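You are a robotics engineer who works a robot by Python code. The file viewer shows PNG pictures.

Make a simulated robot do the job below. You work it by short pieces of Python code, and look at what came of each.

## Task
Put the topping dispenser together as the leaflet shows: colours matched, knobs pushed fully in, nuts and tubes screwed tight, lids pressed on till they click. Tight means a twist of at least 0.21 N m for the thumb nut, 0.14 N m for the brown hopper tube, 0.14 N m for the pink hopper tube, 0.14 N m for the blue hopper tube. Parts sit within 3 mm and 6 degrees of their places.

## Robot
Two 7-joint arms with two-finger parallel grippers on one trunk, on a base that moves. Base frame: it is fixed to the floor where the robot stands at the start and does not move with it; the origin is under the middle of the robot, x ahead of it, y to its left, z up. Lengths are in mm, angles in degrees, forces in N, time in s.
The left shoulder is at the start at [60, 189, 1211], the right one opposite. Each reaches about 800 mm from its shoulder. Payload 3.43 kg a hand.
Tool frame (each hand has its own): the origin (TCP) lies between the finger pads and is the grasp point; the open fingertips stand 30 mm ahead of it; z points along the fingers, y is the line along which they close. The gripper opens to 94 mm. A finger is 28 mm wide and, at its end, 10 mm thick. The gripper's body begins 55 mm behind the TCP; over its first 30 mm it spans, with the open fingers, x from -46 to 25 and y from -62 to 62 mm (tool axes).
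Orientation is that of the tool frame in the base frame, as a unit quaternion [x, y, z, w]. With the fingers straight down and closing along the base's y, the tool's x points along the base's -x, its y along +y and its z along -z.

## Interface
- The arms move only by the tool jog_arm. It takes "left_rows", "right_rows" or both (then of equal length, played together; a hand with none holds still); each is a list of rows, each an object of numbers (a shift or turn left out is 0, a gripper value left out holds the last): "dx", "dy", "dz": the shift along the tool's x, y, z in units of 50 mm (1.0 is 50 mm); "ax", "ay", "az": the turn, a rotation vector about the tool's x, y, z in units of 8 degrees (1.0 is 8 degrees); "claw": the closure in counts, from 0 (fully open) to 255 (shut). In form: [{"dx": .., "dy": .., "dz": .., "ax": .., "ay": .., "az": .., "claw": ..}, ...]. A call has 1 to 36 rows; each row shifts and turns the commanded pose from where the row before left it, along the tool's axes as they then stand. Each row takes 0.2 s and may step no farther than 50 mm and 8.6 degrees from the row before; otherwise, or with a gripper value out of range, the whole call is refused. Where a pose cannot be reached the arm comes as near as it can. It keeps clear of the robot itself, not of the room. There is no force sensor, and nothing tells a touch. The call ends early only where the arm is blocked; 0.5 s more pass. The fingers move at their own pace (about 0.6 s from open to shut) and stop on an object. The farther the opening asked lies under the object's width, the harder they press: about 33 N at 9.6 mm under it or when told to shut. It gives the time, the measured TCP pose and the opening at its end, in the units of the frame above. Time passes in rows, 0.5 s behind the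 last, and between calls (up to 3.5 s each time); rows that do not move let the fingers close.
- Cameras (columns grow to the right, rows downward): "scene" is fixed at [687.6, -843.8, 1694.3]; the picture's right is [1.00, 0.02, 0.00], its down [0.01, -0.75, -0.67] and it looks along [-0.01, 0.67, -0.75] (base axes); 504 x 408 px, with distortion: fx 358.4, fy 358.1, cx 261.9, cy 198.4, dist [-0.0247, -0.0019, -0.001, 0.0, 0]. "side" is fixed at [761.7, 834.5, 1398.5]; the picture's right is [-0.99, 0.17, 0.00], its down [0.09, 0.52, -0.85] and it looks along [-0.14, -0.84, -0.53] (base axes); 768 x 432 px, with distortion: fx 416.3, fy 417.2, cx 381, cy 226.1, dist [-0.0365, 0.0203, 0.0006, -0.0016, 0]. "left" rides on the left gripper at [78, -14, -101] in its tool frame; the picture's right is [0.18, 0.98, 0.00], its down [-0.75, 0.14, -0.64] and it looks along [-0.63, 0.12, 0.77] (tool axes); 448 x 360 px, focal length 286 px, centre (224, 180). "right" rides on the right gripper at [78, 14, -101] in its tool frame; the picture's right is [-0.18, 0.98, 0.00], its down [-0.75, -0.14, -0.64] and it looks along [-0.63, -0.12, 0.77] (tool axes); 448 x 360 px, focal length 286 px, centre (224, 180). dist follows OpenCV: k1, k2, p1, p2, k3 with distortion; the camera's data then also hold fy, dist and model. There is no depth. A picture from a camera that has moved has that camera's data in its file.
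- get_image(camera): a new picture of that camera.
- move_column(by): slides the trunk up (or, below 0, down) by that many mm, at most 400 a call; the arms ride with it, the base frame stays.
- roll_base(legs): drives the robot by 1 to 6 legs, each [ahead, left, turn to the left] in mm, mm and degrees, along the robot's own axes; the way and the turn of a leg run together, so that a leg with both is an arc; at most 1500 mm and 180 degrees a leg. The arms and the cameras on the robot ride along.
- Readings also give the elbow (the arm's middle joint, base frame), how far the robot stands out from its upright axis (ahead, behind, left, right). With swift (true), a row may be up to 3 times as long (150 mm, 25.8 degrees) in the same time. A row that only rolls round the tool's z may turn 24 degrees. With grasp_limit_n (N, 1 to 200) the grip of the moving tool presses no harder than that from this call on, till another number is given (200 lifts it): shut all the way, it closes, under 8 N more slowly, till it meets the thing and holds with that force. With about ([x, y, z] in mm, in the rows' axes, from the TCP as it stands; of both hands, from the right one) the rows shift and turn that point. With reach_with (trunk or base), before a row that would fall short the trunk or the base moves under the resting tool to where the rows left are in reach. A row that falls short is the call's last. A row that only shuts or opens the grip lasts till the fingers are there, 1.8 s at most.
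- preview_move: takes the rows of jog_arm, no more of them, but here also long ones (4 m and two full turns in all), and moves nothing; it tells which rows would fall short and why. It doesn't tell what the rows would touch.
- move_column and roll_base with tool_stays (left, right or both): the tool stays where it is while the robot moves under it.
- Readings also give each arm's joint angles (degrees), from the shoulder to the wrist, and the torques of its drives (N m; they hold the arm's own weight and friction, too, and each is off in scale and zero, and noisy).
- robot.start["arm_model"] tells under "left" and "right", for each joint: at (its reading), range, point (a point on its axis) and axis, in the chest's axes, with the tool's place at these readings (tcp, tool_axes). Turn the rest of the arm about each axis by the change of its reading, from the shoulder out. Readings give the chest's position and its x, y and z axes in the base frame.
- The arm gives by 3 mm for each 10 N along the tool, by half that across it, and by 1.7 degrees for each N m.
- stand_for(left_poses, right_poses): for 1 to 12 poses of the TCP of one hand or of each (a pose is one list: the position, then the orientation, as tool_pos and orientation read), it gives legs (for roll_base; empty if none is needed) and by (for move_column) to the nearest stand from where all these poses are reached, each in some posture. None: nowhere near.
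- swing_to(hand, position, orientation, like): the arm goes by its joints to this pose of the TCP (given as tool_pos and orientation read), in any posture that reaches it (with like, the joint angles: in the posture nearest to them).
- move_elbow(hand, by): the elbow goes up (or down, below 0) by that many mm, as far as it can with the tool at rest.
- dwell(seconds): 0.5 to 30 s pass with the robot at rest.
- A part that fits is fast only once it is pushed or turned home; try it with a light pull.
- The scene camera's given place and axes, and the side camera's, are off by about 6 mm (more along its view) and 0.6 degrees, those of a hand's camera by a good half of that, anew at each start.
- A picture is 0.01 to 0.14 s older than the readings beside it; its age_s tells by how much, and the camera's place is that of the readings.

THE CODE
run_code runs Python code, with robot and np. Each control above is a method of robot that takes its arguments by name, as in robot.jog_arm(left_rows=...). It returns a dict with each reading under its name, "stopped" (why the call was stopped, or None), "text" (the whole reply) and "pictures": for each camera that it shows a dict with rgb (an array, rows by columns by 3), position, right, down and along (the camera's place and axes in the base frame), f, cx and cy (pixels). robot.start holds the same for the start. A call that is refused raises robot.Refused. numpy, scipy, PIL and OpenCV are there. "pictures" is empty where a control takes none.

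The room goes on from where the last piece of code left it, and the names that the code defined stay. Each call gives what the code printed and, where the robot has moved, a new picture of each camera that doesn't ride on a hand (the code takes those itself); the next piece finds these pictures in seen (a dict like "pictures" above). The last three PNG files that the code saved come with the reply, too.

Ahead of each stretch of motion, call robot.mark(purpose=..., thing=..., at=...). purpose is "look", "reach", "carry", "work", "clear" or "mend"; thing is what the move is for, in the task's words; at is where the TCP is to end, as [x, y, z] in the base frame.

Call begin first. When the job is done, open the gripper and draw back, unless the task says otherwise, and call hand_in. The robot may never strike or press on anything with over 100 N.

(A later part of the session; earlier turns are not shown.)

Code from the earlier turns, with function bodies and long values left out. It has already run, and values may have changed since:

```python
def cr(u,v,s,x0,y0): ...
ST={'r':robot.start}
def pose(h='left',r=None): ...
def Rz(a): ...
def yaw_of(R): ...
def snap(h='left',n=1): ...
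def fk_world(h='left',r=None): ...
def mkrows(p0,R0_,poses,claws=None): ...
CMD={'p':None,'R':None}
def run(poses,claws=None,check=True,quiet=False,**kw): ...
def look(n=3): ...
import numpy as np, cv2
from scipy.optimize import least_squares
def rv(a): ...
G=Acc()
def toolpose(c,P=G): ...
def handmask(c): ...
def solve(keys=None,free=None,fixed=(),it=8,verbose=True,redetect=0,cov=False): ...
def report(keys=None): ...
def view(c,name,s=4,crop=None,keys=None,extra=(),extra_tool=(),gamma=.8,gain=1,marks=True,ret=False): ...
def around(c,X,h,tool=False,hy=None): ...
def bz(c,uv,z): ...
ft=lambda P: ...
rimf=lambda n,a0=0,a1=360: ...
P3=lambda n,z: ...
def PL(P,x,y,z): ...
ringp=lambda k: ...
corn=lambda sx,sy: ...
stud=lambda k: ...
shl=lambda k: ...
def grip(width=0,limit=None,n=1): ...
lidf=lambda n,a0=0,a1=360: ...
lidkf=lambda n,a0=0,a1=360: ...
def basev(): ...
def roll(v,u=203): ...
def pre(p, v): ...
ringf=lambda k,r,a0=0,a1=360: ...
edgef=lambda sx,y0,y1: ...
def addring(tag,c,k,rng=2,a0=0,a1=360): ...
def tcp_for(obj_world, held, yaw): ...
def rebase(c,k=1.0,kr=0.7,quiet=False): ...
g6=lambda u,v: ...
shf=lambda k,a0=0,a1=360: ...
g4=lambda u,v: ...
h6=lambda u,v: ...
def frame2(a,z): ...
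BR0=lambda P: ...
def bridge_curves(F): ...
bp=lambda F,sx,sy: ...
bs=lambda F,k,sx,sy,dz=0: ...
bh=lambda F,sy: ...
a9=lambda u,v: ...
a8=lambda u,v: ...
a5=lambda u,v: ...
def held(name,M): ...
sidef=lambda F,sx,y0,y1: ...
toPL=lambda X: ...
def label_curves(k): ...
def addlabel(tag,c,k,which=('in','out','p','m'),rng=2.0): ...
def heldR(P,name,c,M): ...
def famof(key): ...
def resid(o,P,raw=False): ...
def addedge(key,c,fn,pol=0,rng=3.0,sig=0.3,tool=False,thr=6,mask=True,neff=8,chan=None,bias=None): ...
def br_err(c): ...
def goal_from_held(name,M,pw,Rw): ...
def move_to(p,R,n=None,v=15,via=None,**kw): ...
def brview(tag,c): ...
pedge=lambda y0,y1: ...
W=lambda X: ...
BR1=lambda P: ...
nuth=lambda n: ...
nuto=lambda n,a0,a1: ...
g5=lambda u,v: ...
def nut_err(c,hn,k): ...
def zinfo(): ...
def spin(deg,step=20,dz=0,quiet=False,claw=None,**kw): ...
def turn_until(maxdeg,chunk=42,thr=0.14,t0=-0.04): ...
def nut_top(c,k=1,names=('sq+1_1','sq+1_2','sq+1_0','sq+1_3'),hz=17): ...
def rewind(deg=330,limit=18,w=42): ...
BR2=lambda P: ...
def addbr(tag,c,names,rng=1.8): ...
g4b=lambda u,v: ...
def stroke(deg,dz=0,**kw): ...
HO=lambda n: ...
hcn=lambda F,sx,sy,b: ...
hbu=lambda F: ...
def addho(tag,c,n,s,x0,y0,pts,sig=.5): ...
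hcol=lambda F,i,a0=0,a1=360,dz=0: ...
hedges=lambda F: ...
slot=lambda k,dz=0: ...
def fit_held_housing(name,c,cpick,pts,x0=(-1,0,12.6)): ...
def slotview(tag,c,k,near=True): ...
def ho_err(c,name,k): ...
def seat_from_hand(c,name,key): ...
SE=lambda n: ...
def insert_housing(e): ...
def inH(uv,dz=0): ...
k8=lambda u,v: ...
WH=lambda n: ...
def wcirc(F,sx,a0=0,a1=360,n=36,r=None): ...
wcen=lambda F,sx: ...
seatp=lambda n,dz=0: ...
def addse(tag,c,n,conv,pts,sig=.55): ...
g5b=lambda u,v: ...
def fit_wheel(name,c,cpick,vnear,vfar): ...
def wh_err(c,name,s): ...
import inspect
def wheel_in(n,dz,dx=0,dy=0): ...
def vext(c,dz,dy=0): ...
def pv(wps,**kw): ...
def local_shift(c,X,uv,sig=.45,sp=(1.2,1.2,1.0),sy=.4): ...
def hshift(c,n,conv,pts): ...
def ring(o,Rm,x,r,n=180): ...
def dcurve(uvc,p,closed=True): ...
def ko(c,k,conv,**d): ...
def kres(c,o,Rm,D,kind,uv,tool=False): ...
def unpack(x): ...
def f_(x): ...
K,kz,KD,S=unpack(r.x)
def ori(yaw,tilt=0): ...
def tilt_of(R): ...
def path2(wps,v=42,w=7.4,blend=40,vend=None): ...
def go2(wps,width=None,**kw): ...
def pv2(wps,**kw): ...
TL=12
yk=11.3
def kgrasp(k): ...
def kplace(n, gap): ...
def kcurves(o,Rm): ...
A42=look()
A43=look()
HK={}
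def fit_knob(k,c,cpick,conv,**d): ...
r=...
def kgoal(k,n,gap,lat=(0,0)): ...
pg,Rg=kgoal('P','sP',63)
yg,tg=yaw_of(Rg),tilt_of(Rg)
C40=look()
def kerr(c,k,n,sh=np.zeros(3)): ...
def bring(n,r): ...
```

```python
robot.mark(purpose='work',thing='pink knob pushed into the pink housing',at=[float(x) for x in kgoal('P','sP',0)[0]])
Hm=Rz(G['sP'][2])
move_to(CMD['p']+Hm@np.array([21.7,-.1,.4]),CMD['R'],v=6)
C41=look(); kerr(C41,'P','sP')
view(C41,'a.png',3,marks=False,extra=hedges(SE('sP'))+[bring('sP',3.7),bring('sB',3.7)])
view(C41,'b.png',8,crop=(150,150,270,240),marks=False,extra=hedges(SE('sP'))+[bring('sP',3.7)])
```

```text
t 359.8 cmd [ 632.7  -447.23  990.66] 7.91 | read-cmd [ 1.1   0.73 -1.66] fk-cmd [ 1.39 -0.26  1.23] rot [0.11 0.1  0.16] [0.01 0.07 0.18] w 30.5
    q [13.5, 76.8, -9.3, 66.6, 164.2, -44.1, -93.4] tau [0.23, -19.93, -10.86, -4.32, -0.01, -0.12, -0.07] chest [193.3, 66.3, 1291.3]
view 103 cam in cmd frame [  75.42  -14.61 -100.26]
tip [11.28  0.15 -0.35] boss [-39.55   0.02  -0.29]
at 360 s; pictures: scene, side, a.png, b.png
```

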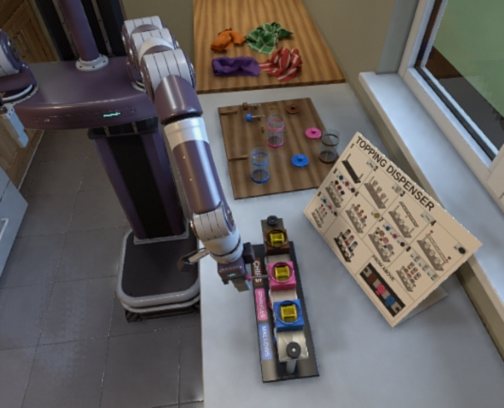

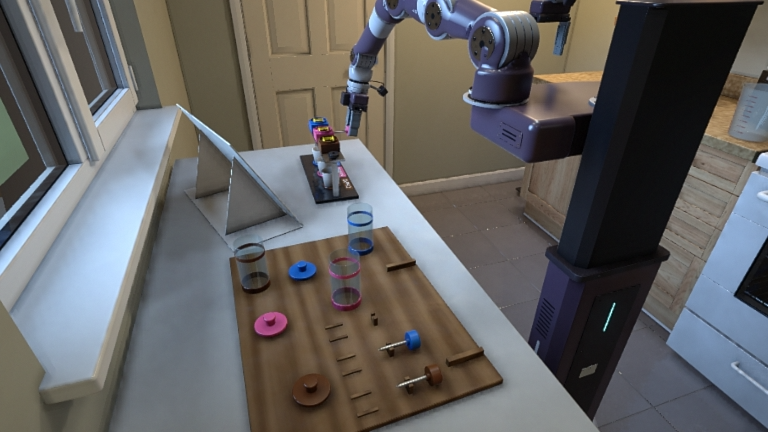

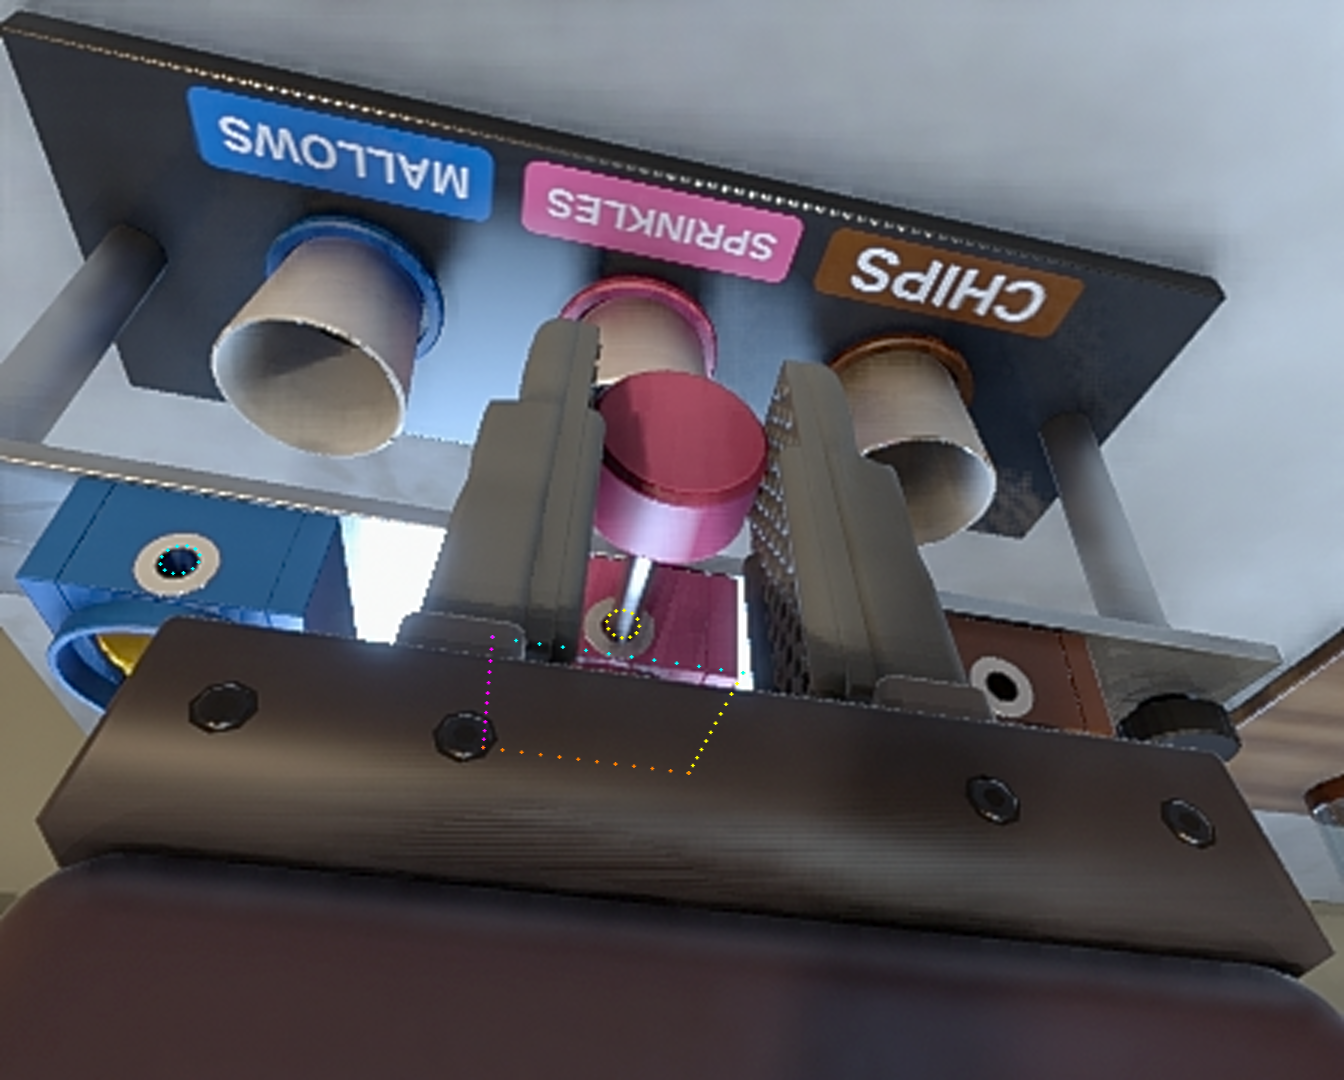

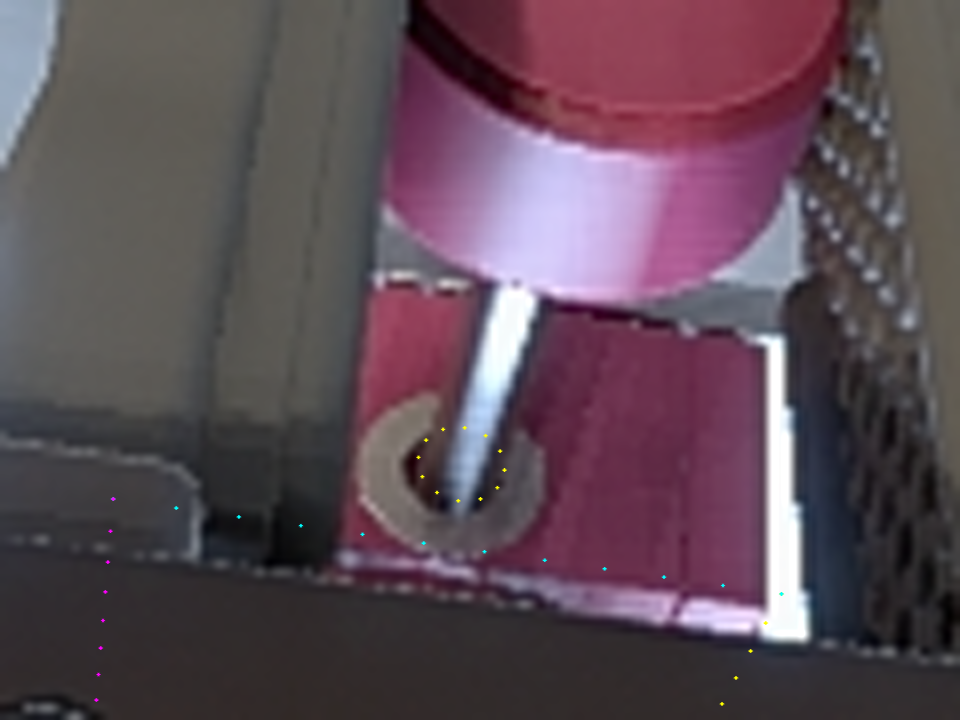

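```python
p0=CMD['p'].copy()
move_to(p0+Hm@np.array([30.5,-.6,.3]),CMD['R'],v=6,via=[p0+Hm@np.array([3,-.6,.3])])
C42=look(); kerr(C42,'P','sP')
view(C42,'a.png',3,marks=False,extra=hedges(SE('sP'))+[bring('sP',3.7),bring('sB',3.7),bring('sC',3.7)])
view(C42,'b.png',8,crop=(150,130,270,230),marks=False,extra=hedges(SE('sP'))+[bring('sP',3.7)])
```

```text
t 360.8 cmd [ 663.04 -444.1   990.96] 7.91 | read-cmd [-18.44  -1.1   -1.76] fk-cmd [-17.78  -1.76   0.27] rot [ 0.25 -0.36  0.29] [ 0.13 -0.34  0.12] w 30.5
    q [14.5, 77.5, -9.4, 65.3, 163.8, -44.6, -94.3] tau [-0.21, -19.61, -10.83, -4.28, -0.2, -0.08, 0.0] chest [193.5, 66.4, 1291.3]
view 104 cam in cmd frame [  94.96  -13.12 -102.66]
tip [22.66  0.51  0.02] boss [-28.16   0.37  -0.32]
at 361 s; pictures: scene, side, a.png, b.png
```

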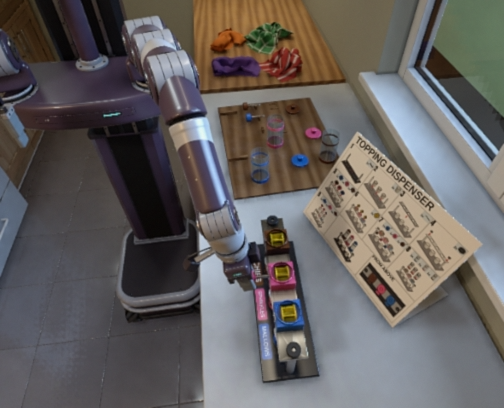

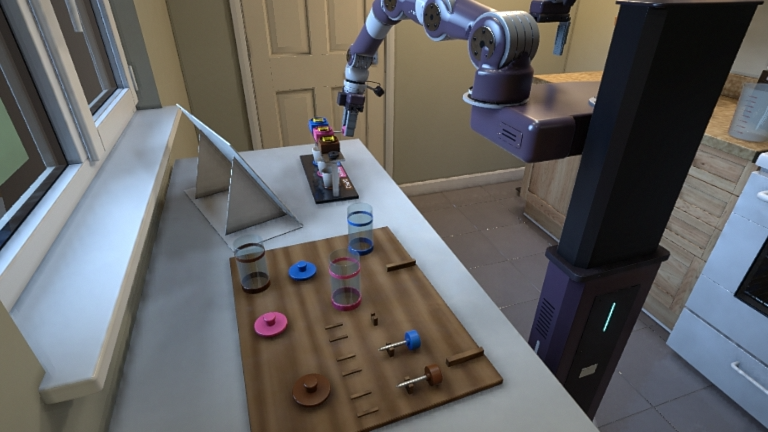

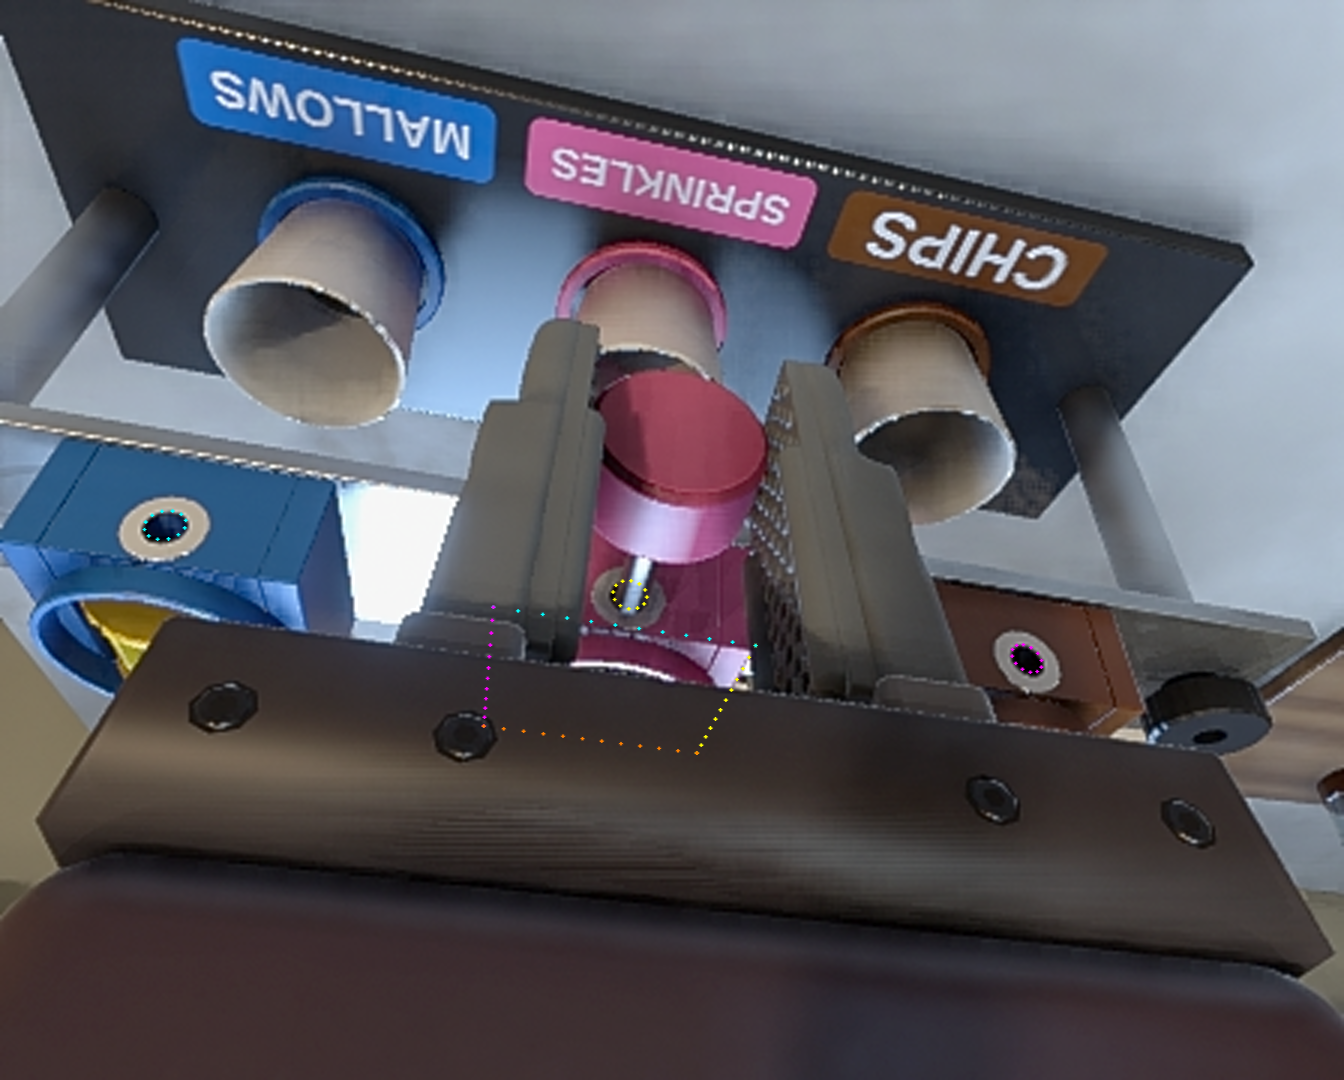

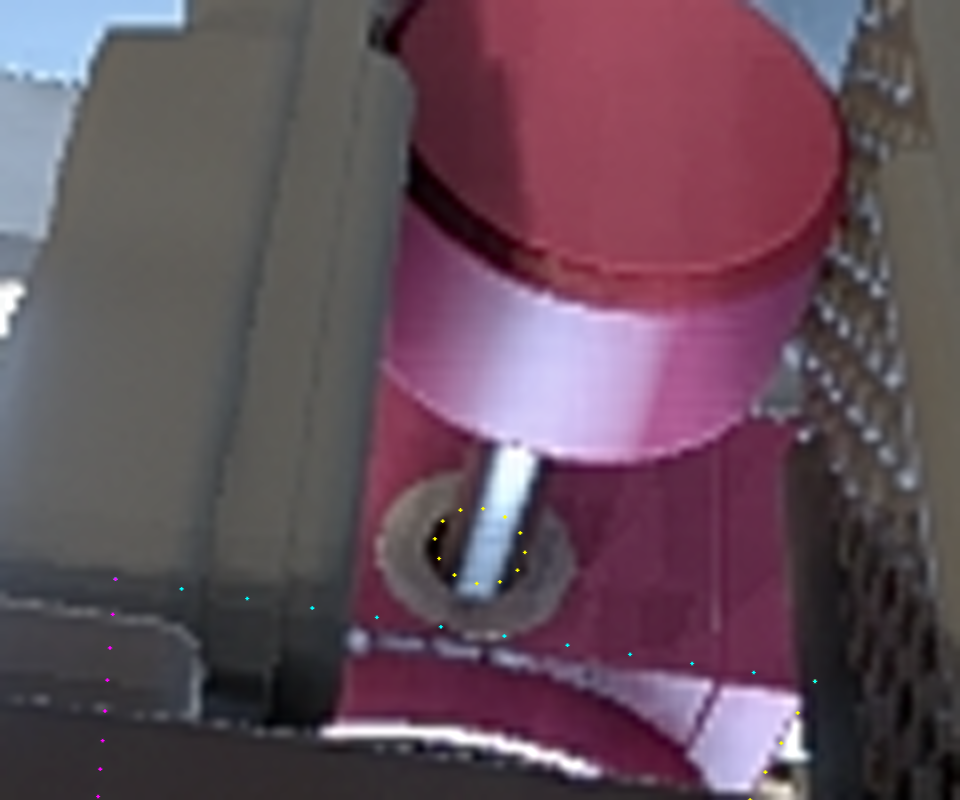

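```python
print(ST['r']['text'])
for j in robot.start['arm_model']['left']['joints'] if isinstance(robot.start['arm_model']['left'],dict) and 'joints' in robot.start['arm_model']['left'] else [robot.start['arm_model']['left']]: print(j)
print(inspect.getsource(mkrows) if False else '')
```

```text
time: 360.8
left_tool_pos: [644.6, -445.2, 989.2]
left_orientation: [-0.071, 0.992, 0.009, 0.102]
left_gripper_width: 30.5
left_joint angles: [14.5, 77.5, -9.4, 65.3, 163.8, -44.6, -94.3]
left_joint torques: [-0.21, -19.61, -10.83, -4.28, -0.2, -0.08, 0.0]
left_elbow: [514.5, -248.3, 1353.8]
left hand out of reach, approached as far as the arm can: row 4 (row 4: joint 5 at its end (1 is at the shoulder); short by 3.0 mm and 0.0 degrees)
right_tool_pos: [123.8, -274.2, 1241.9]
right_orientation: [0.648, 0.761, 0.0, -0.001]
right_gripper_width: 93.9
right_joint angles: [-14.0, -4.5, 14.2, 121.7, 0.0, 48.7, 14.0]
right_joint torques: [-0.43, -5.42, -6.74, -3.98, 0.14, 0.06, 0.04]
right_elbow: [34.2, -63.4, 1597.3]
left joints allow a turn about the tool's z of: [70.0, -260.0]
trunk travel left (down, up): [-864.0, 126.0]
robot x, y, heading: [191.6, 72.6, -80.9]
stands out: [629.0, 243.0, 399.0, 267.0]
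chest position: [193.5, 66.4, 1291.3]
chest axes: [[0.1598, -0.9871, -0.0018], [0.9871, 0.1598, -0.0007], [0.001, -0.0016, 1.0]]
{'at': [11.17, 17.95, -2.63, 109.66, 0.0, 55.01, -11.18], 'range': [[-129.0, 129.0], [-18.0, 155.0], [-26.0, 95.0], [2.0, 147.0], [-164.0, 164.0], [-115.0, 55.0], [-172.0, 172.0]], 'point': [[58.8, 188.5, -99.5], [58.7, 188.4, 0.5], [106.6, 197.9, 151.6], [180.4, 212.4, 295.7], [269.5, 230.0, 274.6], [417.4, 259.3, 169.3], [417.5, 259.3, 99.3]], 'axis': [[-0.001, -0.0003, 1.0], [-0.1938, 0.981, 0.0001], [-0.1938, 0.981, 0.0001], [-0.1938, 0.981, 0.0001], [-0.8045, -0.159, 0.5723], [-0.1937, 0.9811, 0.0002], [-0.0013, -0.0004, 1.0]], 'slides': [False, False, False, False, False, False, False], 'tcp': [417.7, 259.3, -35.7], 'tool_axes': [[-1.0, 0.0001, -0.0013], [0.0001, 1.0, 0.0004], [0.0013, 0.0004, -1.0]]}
at 361 s; pictures: none, as the robot has not moved
```

```python
view(C42,'a.png',7,crop=(0,130,140,240),marks=False,extra=hedges(SE('sB'))+[bring('sB',4.3),bring('sB',8)])
view(C42,'b.png',7,crop=(290,170,420,270),marks=False,extra=hedges(SE('sC'))+[bring('sC',4.3),bring('sC',8)])
tp,tR=toolpose(C42); print(tp,yaw_of(tR),tilt_of(tR))
AM=robot.start['arm_model']['left']
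def j56(p,R,r=None):
    """planar estimate of j1 and of the tool's lean out of the arm's plane"""
    r=r or ST['r']; C=np.array(r['chest position']); A=np.array(r['chest axes']); w=A@(p-205*R[:,2]-C)-np.array(AM['point'][0]); z=A@R[:,2]
    j1=np.degrees(np.arctan2(w[1],w[0])); zz=Rz(-j1)@z
    return 'j1 %.1f radius %.0f wrist z %.0f lean out %.1f lean along %.1f'%(j1,np.hypot(*w[:2]),w[2],np.degrees(np.arcsin(zz[1])),np.degrees(np.arctan2(zz[0],-zz[2])))
print(j56(tp,tR))
o,Rm=HK['P']; ax=Hm[:,0]; ow=tp+CMD['R']@o
for th in (0,-8,-12,8):
    Rr=rv(ax*th); R2=Rr@CMD['R']; p2=ow+ax*32-R2@o; print(th,j56(p2,R2))
```

```text
[ 645.55 -445.31  989.79] 8.035900684915056 11.748929032478468
j1 14.5 radius 536 wrist z -0 lean out 11.4 lean along 3.1
0 j1 17.9 radius 545 wrist z 0 lean out 10.7 lean along 3.9
-8 j1 19.1 radius 517 wrist z -2 lean out 7.8 lean along 11.5
-12 j1 19.7 radius 502 wrist z -5 lean out 6.2 lean along 15.3
8 j1 16.8 radius 575 wrist z -2 lean out 13.4 lean along -3.9
at 361 s; pictures: a.png, b.png
```

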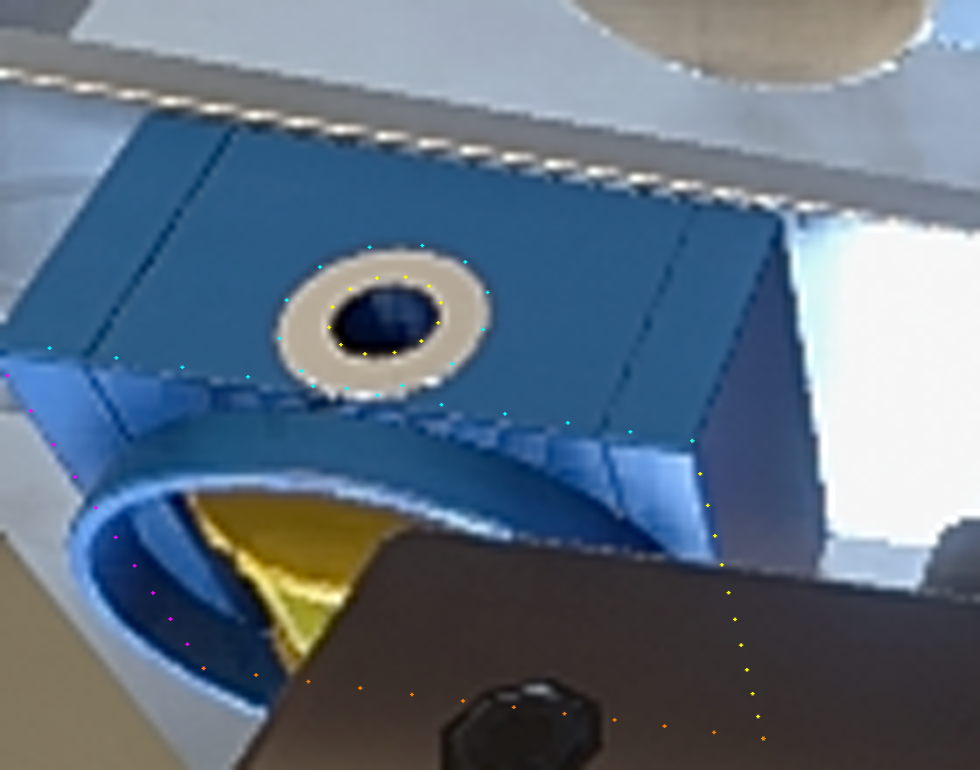

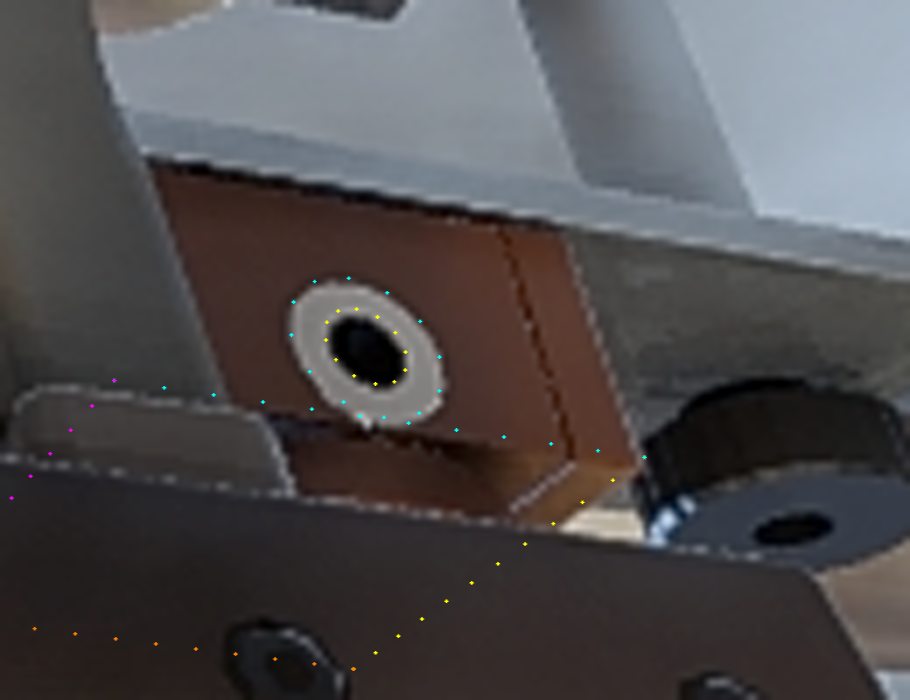

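```python
_run0=run
def run(poses,claws=None,**kw):
    r=_run0(poses,claws,**kw)
    if 'out of reach' in r['text']:
        print([l for l in r['text'].split('\n') if 'out of reach' in l]); raise RuntimeError('fell short')
    return r
CMD['p']=tp-np.array([.9,.2,-.6]); CMD['R']=ori(7.91,11.7); CMD['yaw']=7.91
R2=ori(7.91,13.0); piv=o+Rm[:,0]*(KD[3]+20)          # the shaft 20 mm ahead of the boss
p2=CMD['p']+CMD['R']@piv+Hm@np.array([10,-.6,.2])-R2@piv
print(p2-CMD['p'])
robot.mark(purpose='work',thing='pink knob pushed into the pink housing',at=[float(x) for x in kgoal('P','sP',0)[0]])
move_to(p2,R2,n=5)
C43=look(); kerr(C43,'P','sP')
def kview(c,n,name='b.png'):
    view(c,name,7,crop=(150,110,290,240),marks=False,extra=hedges(SE(n))+[bring(n,4.1),bring(n,8)])
kview(C43,'sP')
```

```text
[ 9.54  0.56 -0.8 ]
Traceback (most recent call last):
  File "code119", line 3, in run
    r=_run0(poses,claws,**kw)
  File "code10", line 44, in run
    p,R=pose(); p2,R2=fk_world()
                      ~~~~~~~~^^
  File "code9", line 7, in fk_world
    r=r or ST['r']; p,R,_=fk_chest(h,r[h+'_joint angles']); A=np.array(r['chest axes']).T
                          ~~~~~~~~^^^^^^^^^^^^^^^^^^^^^^^^
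  File "code5", line 12, in fk_chest
    m=AM[h]; T=np.eye(4); pts=[]
      ~~^^^
KeyError: 'left'
at 362 s; pictures: scene, side
```

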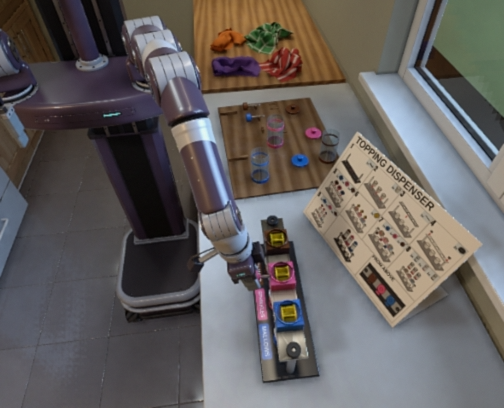

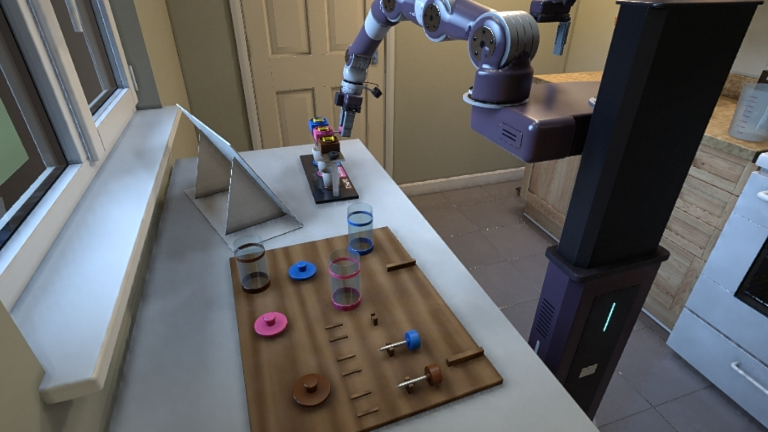

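```python
AML=AM; AM=robot.start['arm_model']
def j56(p,R,r=None):
    r=r or ST['r']; C=np.array(r['chest position']); A=np.array(r['chest axes']); w=A@(p-205*R[:,2]-C)-np.array(AML['point'][0]); z=A@R[:,2]
    j1=np.degrees(np.arctan2(w[1],w[0])); zz=Rz(-j1)@z
    return 'j1 %.1f radius %.0f wrist z %.0f lean out %.1f lean along %.1f'%(j1,np.hypot(*w[:2]),w[2],np.degrees(np.arcsin(zz[1])),np.degrees(np.arctan2(zz[0],-zz[2])))
import types,dis
def gl(code):
    s_={i.argval for i in dis.get_instructions(code) if i.opname=='LOAD_GLOBAL'}
    for c_ in code.co_consts:
        if isinstance(c_,types.CodeType): s_|=gl(c_)
    return s_
mine={'K','S','F','r','o','s','e','g','f_','ring','vs','ax','Hm','Rm','x0','q','p','d','tp','tR','KD','kz','TL','yk','pv','ori','HK','KO','ko','unpack','W2','W3','w2','w3','p0','p2','R2','Rr','ow','th','fn','l','j','n','k','v_','piv','tg','yg','pg','Rg','g2','e2','tgt','bring','kres','dcurve','held'}
for nm,fn_ in list(globals().items()):
    if isinstance(fn_,types.FunctionType) and fn_.__code__.co_filename.startswith('code') and int(fn_.__code__.co_filename[4:])<88:
        u_=gl(fn_.__code__)&mine
        if u_: print(nm,fn_.__code__.co_filename,u_)
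print(ST['r']['text'][:330]); print(CMD)
C43=look(); kerr(C43,'P','sP'); print(toolpose(C43)[0]-CMD['p'],tilt_of(toolpose(C43)[1]))
def kview(c,n,name='b.png'):
    view(c,name,7,crop=(150,110,290,240),marks=False,extra=hedges(SE(n))+[bring(n,4.1),bring(n,8)])
kview(C43,'sP')
```

```text
W code41 {'p'}
fit_held_housing code73 {'held'}
ho_err code73 {'held'}
time: 362.1
left_tool_pos: [654.6, -444.0, 988.1]
left_orientation: [-0.069, 0.991, 0.008, 0.113]
left_gripper_width: 30.5
left_joint angles: [15.1, 78.1, -9.4, 64.4, 162.0, -44.6, -93.6]
left_joint torques: [0.07, -19.87, -11.03, -4.49, -0.18, 0.01, -0.03]
left_elbow: [517.5, -249.3, 1348.8]
right_tool_pos: [123.7, -274.3, 1241
{'p': array([ 654.2 , -444.95,  989.59]), 'R': array([[-0.97, -0.14,  0.22],
       [-0.13,  0.99,  0.03],
       [-0.22,  0.  , -0.97]]), 'yaw': np.float64(7.91), 'claw': 255.0}
view 105 cam in cmd frame [ 75.84 -14.06 -98.91]
tip [33.28  0.14  0.27] boss [-17.53   0.06  -1.19]
[ 1.49  0.62 -1.21] 13.010384462388773
at 362 s; pictures: b.png
```

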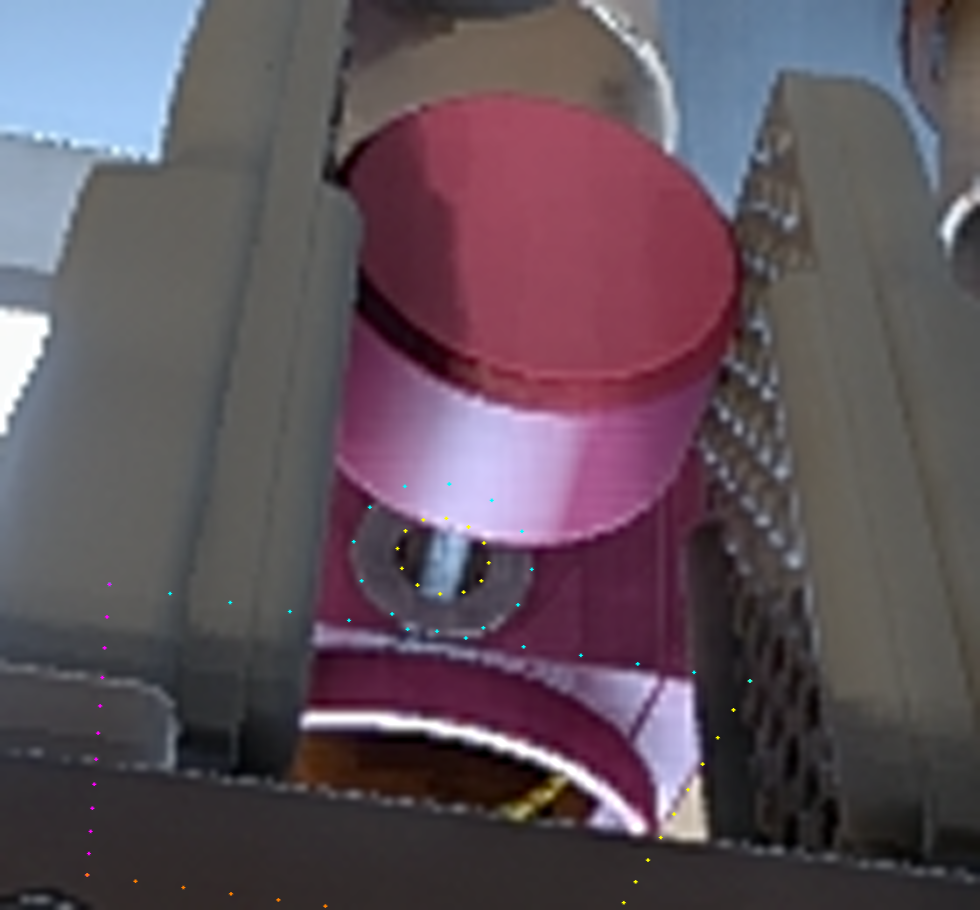

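```python
def push(d,lat=0,dz=0,n=None,H=None):
    H=Hm if H is None else H
    r=move_to(CMD['p']+H@np.array([d,lat,dz]),CMD['R'],n=n or max(2,int(abs(d)/2.5)),quiet=True)
    p,R=pose(); p2,R2=fk_world(); q=r['left_joint angles']; t=r['left_joint torques']
    print('t',r['time'],'dev',H.T@((p+p2)/2-CMD['p']),'tau',t,'q5',q[4],'w',r['left_gripper_width']); return r
push(13,-.2,.4)
C44=look(); kerr(C44,'P','sP'); kview(C44,'sP')
view(C44,'a.png',3,marks=False,extra=hedges(SE('sB'))+hedges(SE('sC'))+[bring('sB',8),bring('sC',8)])
```

```text
t 363.4 dev [0.76 0.87 0.18] tau [0.29, -19.95, -11.27, -4.5, -0.12, -0.07, -0.07] q5 162.4 w 30.5
view 106 cam in cmd frame [  75.25  -13.22 -101.96]
tip [46.08  0.41  2.48] boss [-4.73  0.33  1.03]
at 363 s; pictures: scene, side, b.png, a.png
```

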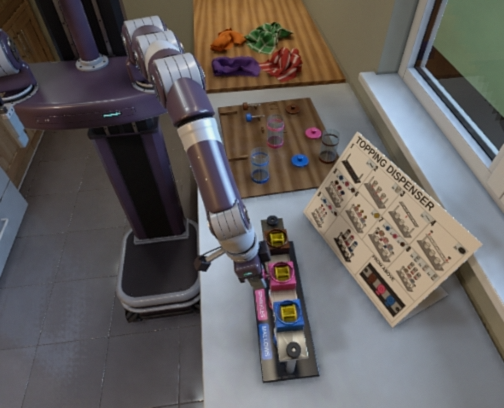

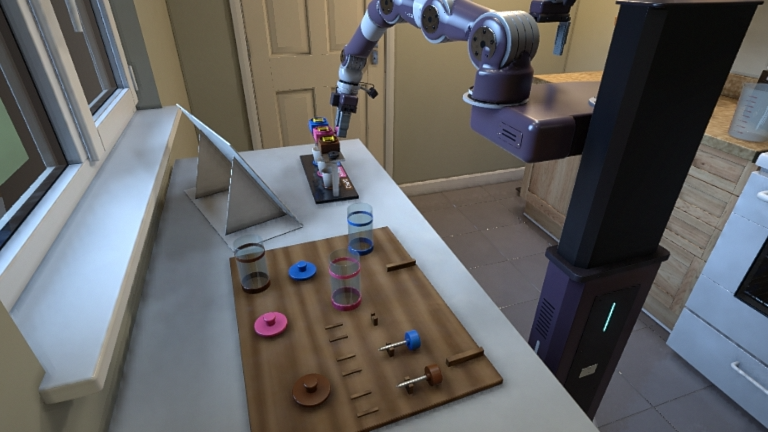

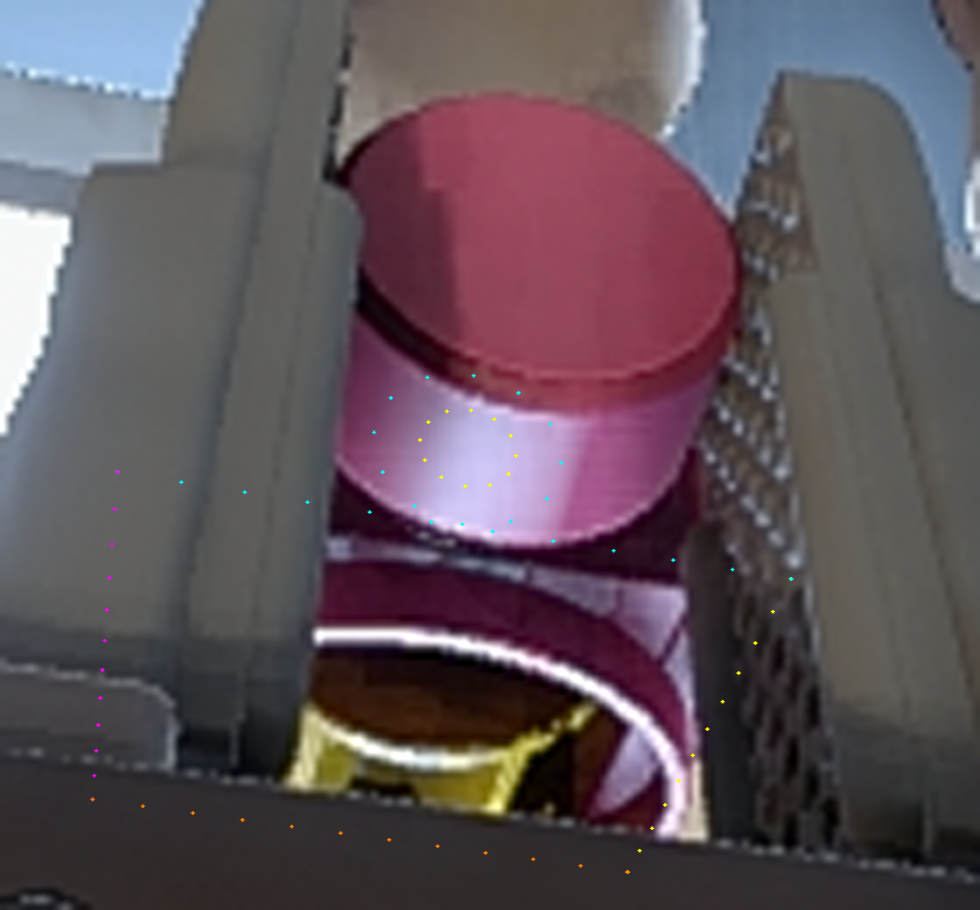

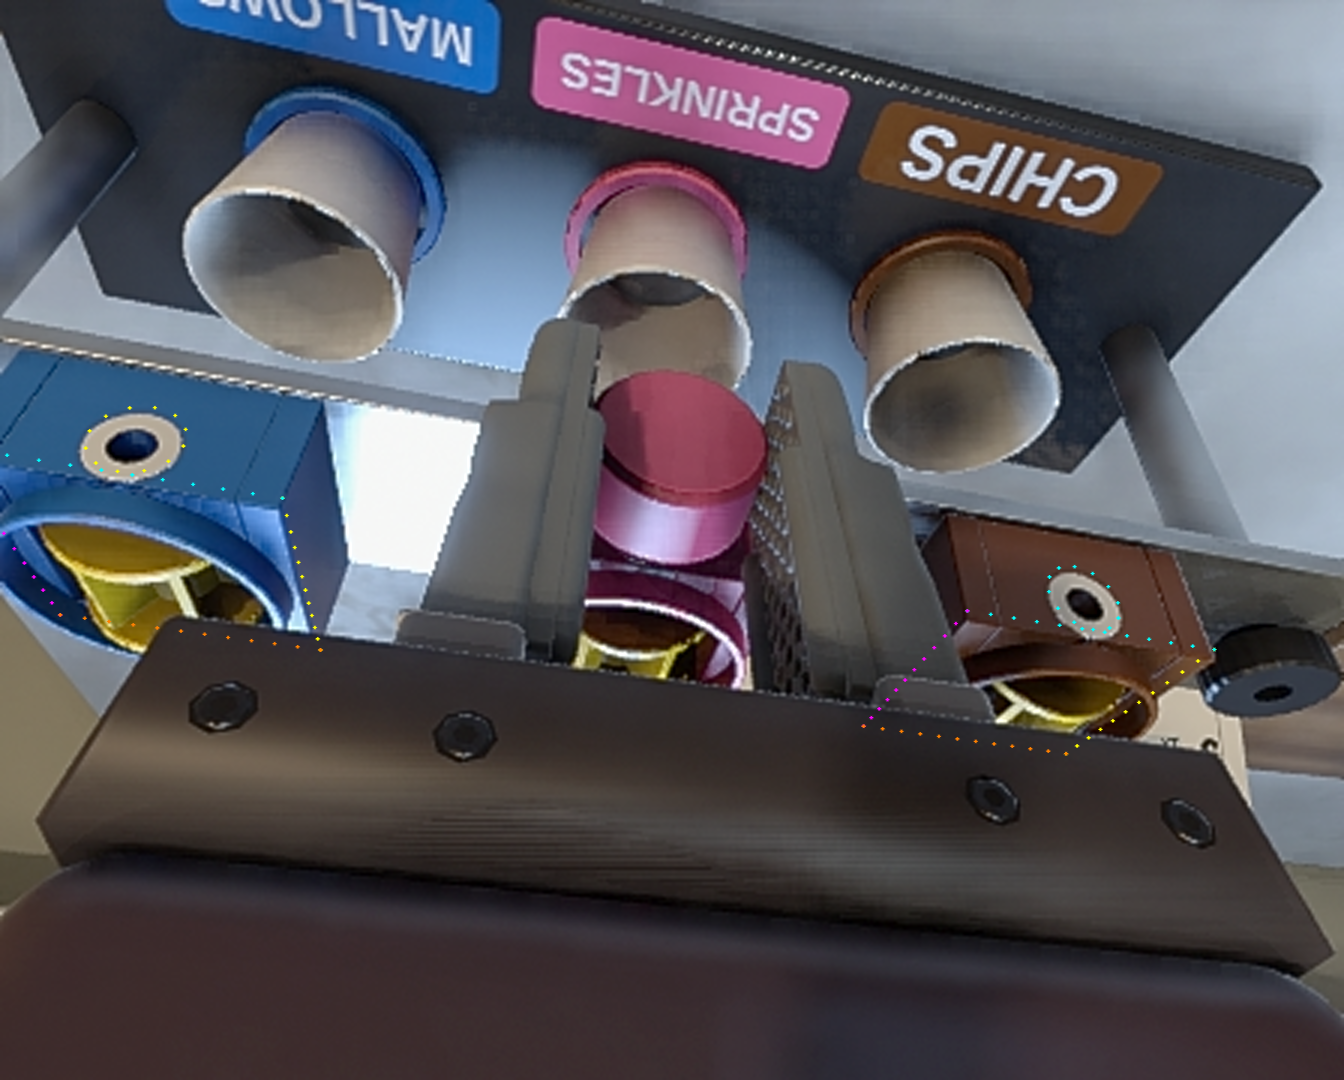

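```python
import cv2
def track(c0,c1,box,sr=14):
    x0_,y0_,x1_,y1_=box; u_=4
    g0=cv2.resize(cv2.GaussianBlur(np.asarray(c0['rgb'],np.float32),(0,0),.6),None,fx=u_,fy=u_,interpolation=cv2.INTER_CUBIC)
    g1=cv2.resize(cv2.GaussianBlur(np.asarray(c1['rgb'],np.float32),(0,0),.6),None,fx=u_,fy=u_,interpolation=cv2.INTER_CUBIC)
    T=g0[y0_*u_:y1_*u_,x0_*u_:x1_*u_]; xs,ys=max(0,x0_-sr),max(0,y0_-sr); I=g1[ys*u_:(y1_+sr)*u_,xs*u_:(x1_+sr)*u_]
    m=cv2.matchTemplate(I,T,cv2.TM_CCOEFF_NORMED); _,mx,_,l_=cv2.minMaxLoc(m); return (l_[0]/u_+xs-x0_,l_[1]/u_+ys-y0_,round(mx,2))
BX=dict(collar=(203,195,240,207),bushC=(347,188,377,215),bushB=(24,135,64,163),ring=(200,50,240,66),knob=(205,118,245,135))
def tr(c0,c1,BX_=None): print({k:track(c0,c1,b) for k,b in (BX_ or BX).items()})
r=push(3,-.2,0); C45=look(); kerr(C45,'P','sP'); tr(C44,C45)
if abs(r['left_joint torques'][0])<1.5:
    r=push(2.5); C46=look(); kerr(C46,'P','sP'); tr(C44,C46); kview(C46,'sP')
```

```text
t 364.1 dev [ 1.52  0.1  -0.92] tau [-0.08, -20.37, -10.98, -4.19, -0.25, 0.05, 0.0] q5 162.5 w 30.5
view 107 cam in cmd frame [  75.75  -12.96 -100.53]
tip [49.61 -0.28  1.06] boss [-1.2  -0.37 -0.44]
{'collar': (0.75, -2.75, 0.98), 'bushC': (4.0, -2.75, 0.99), 'bushB': (-0.75, -4.25, 0.99), 'ring': (1.75, -3.75, 0.99), 'knob': (-0.25, 0.0, 0.97)}
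t 364.9 dev [ 0.97  0.29 -0.68] tau [0.14, -20.2, -11.26, -4.57, -0.25, 0.07, -0.04] q5 162.6 w 30.5
view 108 cam in cmd frame [ 77.27 -13.1  -99.34]
tip [51.26 -0.03  0.53] boss [ 0.45 -0.12 -0.95]
{'collar': (1.5, -4.0, 0.99), 'bushC': (5.75, -4.0, 0.98), 'bushB': (-2.75, -6.5, 0.98), 'ring': (1.75, -5.75, 0.98), 'knob': (-0.75, 0.0, 0.93)}
at 365 s; pictures: scene, side, b.png
```

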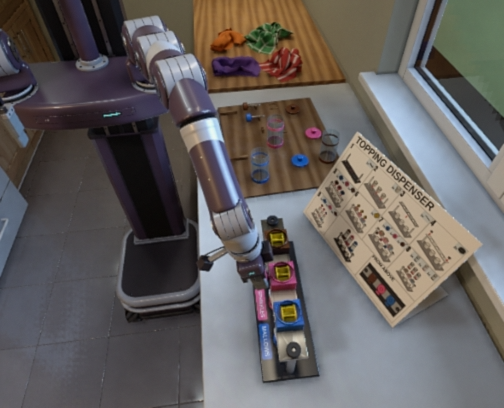

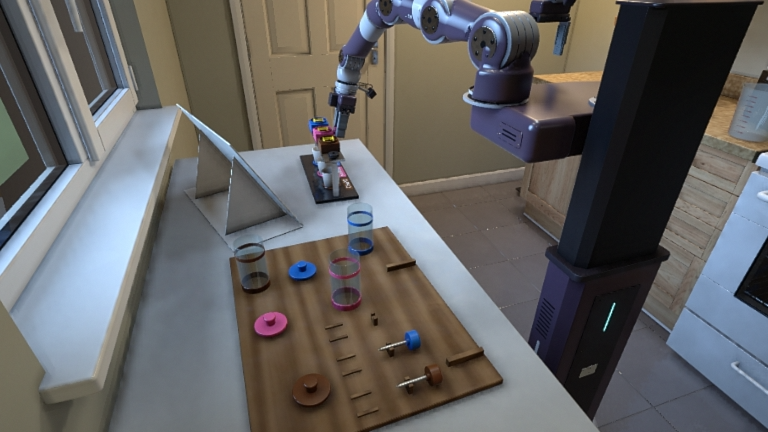

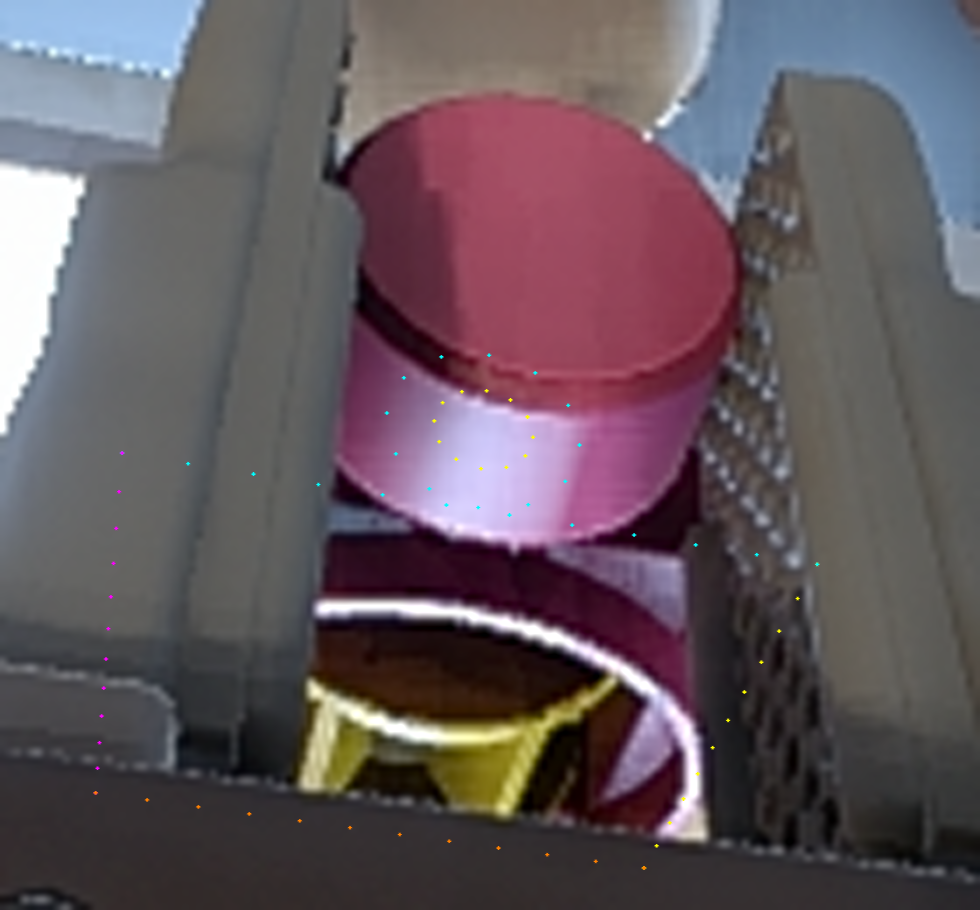

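```python
KV=[]
for i in range(2):
    r=push(2.5); c=look(); KV.append(c); kerr(c,'P','sP'); tr(C44,c)
    if abs(r['left_joint torques'][0])>1.2: break
kview(c,'sP')
```

```text
t 365.6 dev [ 0.19  0.08 -0.13] tau [-0.06, -20.9, -10.98, -4.35, -0.42, 0.06, 0.01] q5 162.8 w 30.5
view 109 cam in cmd frame [  76.25  -11.99 -100.75]
tip [53.36  0.13  1.56] boss [2.55 0.03 0.12]
{'collar': (4.0, -7.25, 0.96), 'bushC': (8.0, -6.5, 0.97), 'bushB': (-2.75, -10.0, 0.98), 'ring': (2.75, -8.0, 0.99), 'knob': (-0.5, 0.0, 0.9)}
t 366.3 dev [-2.32  0.59  0.05] tau [2.77, -20.19, -11.67, -5.2, -0.87, 0.2, -0.07] q5 163.2 w 30.5
view 110 cam in cmd frame [  76.84  -12.8  -101.3 ]
tip [54.11 -0.14  1.61] boss [ 3.29 -0.17  0.36]
{'collar': (3.0, -5.0, 0.99), 'bushC': (8.0, -8.0, 0.97), 'bushB': (-3.75, -11.25, 0.98), 'ring': (2.0, -8.75, 0.99), 'knob': (-0.75, 0.0, 0.9)}
at 366 s; pictures: scene, side, b.png
```

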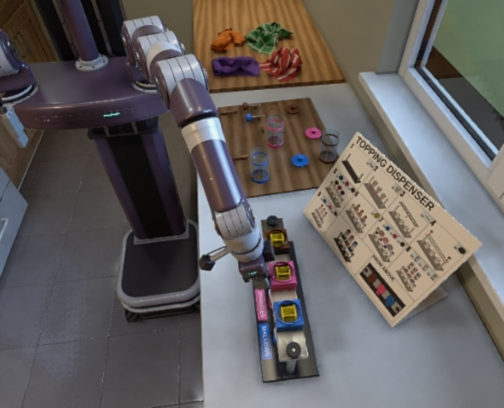

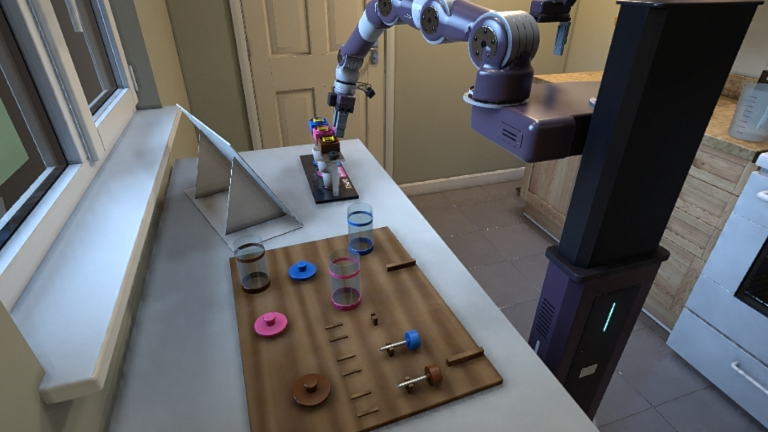

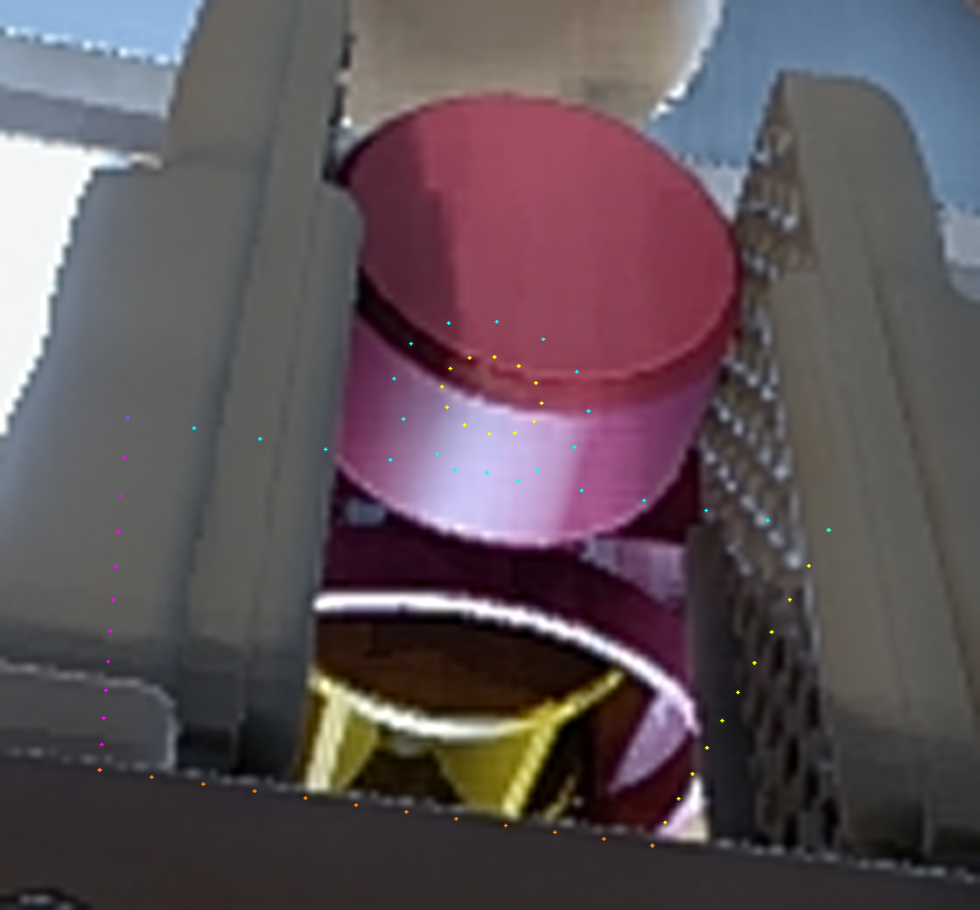

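```python
from PIL import Image
def strip(cs,crop,s,name,gamma=.7):
    ims=[np.asarray(Image.fromarray((255*(np.asarray(c['rgb'])/255.)**gamma).astype(np.uint8)).crop(crop).resize(((crop[2]-crop[0])*s,(crop[3]-crop[1])*s),Image.BICUBIC)) for c in cs]
    Image.fromarray(np.concatenate(ims,1)).save(name)
strip([C46,KV[0],KV[1]],(190,165,256,232),7,'a.png')
print([ (c['id'],c.get('age_s')) for c in (C45,C46,*KV)])
c=look(); tr(C44,c); strip([KV[1],c],(190,165,256,232),7,'b.png')
sc=snap('scene',4); sd=snap('side',4); strip([sc],(235,235,320,335),9,'c.png',gamma=.9)
```

```text
[(107, 0.022), (108, 0.024), (109, 0.025), (110, 0.026)]
view 111 cam in cmd frame [  76.84  -12.8  -101.3 ]
{'collar': (3.0, -5.0, 0.99), 'bushC': (8.0, -8.0, 0.97), 'bushB': (-3.75, -11.25, 0.98), 'ring': (2.0, -8.75, 0.99), 'knob': (-0.75, 0.0, 0.9)}
at 366 s; pictures: a.png, b.png, c.png
```

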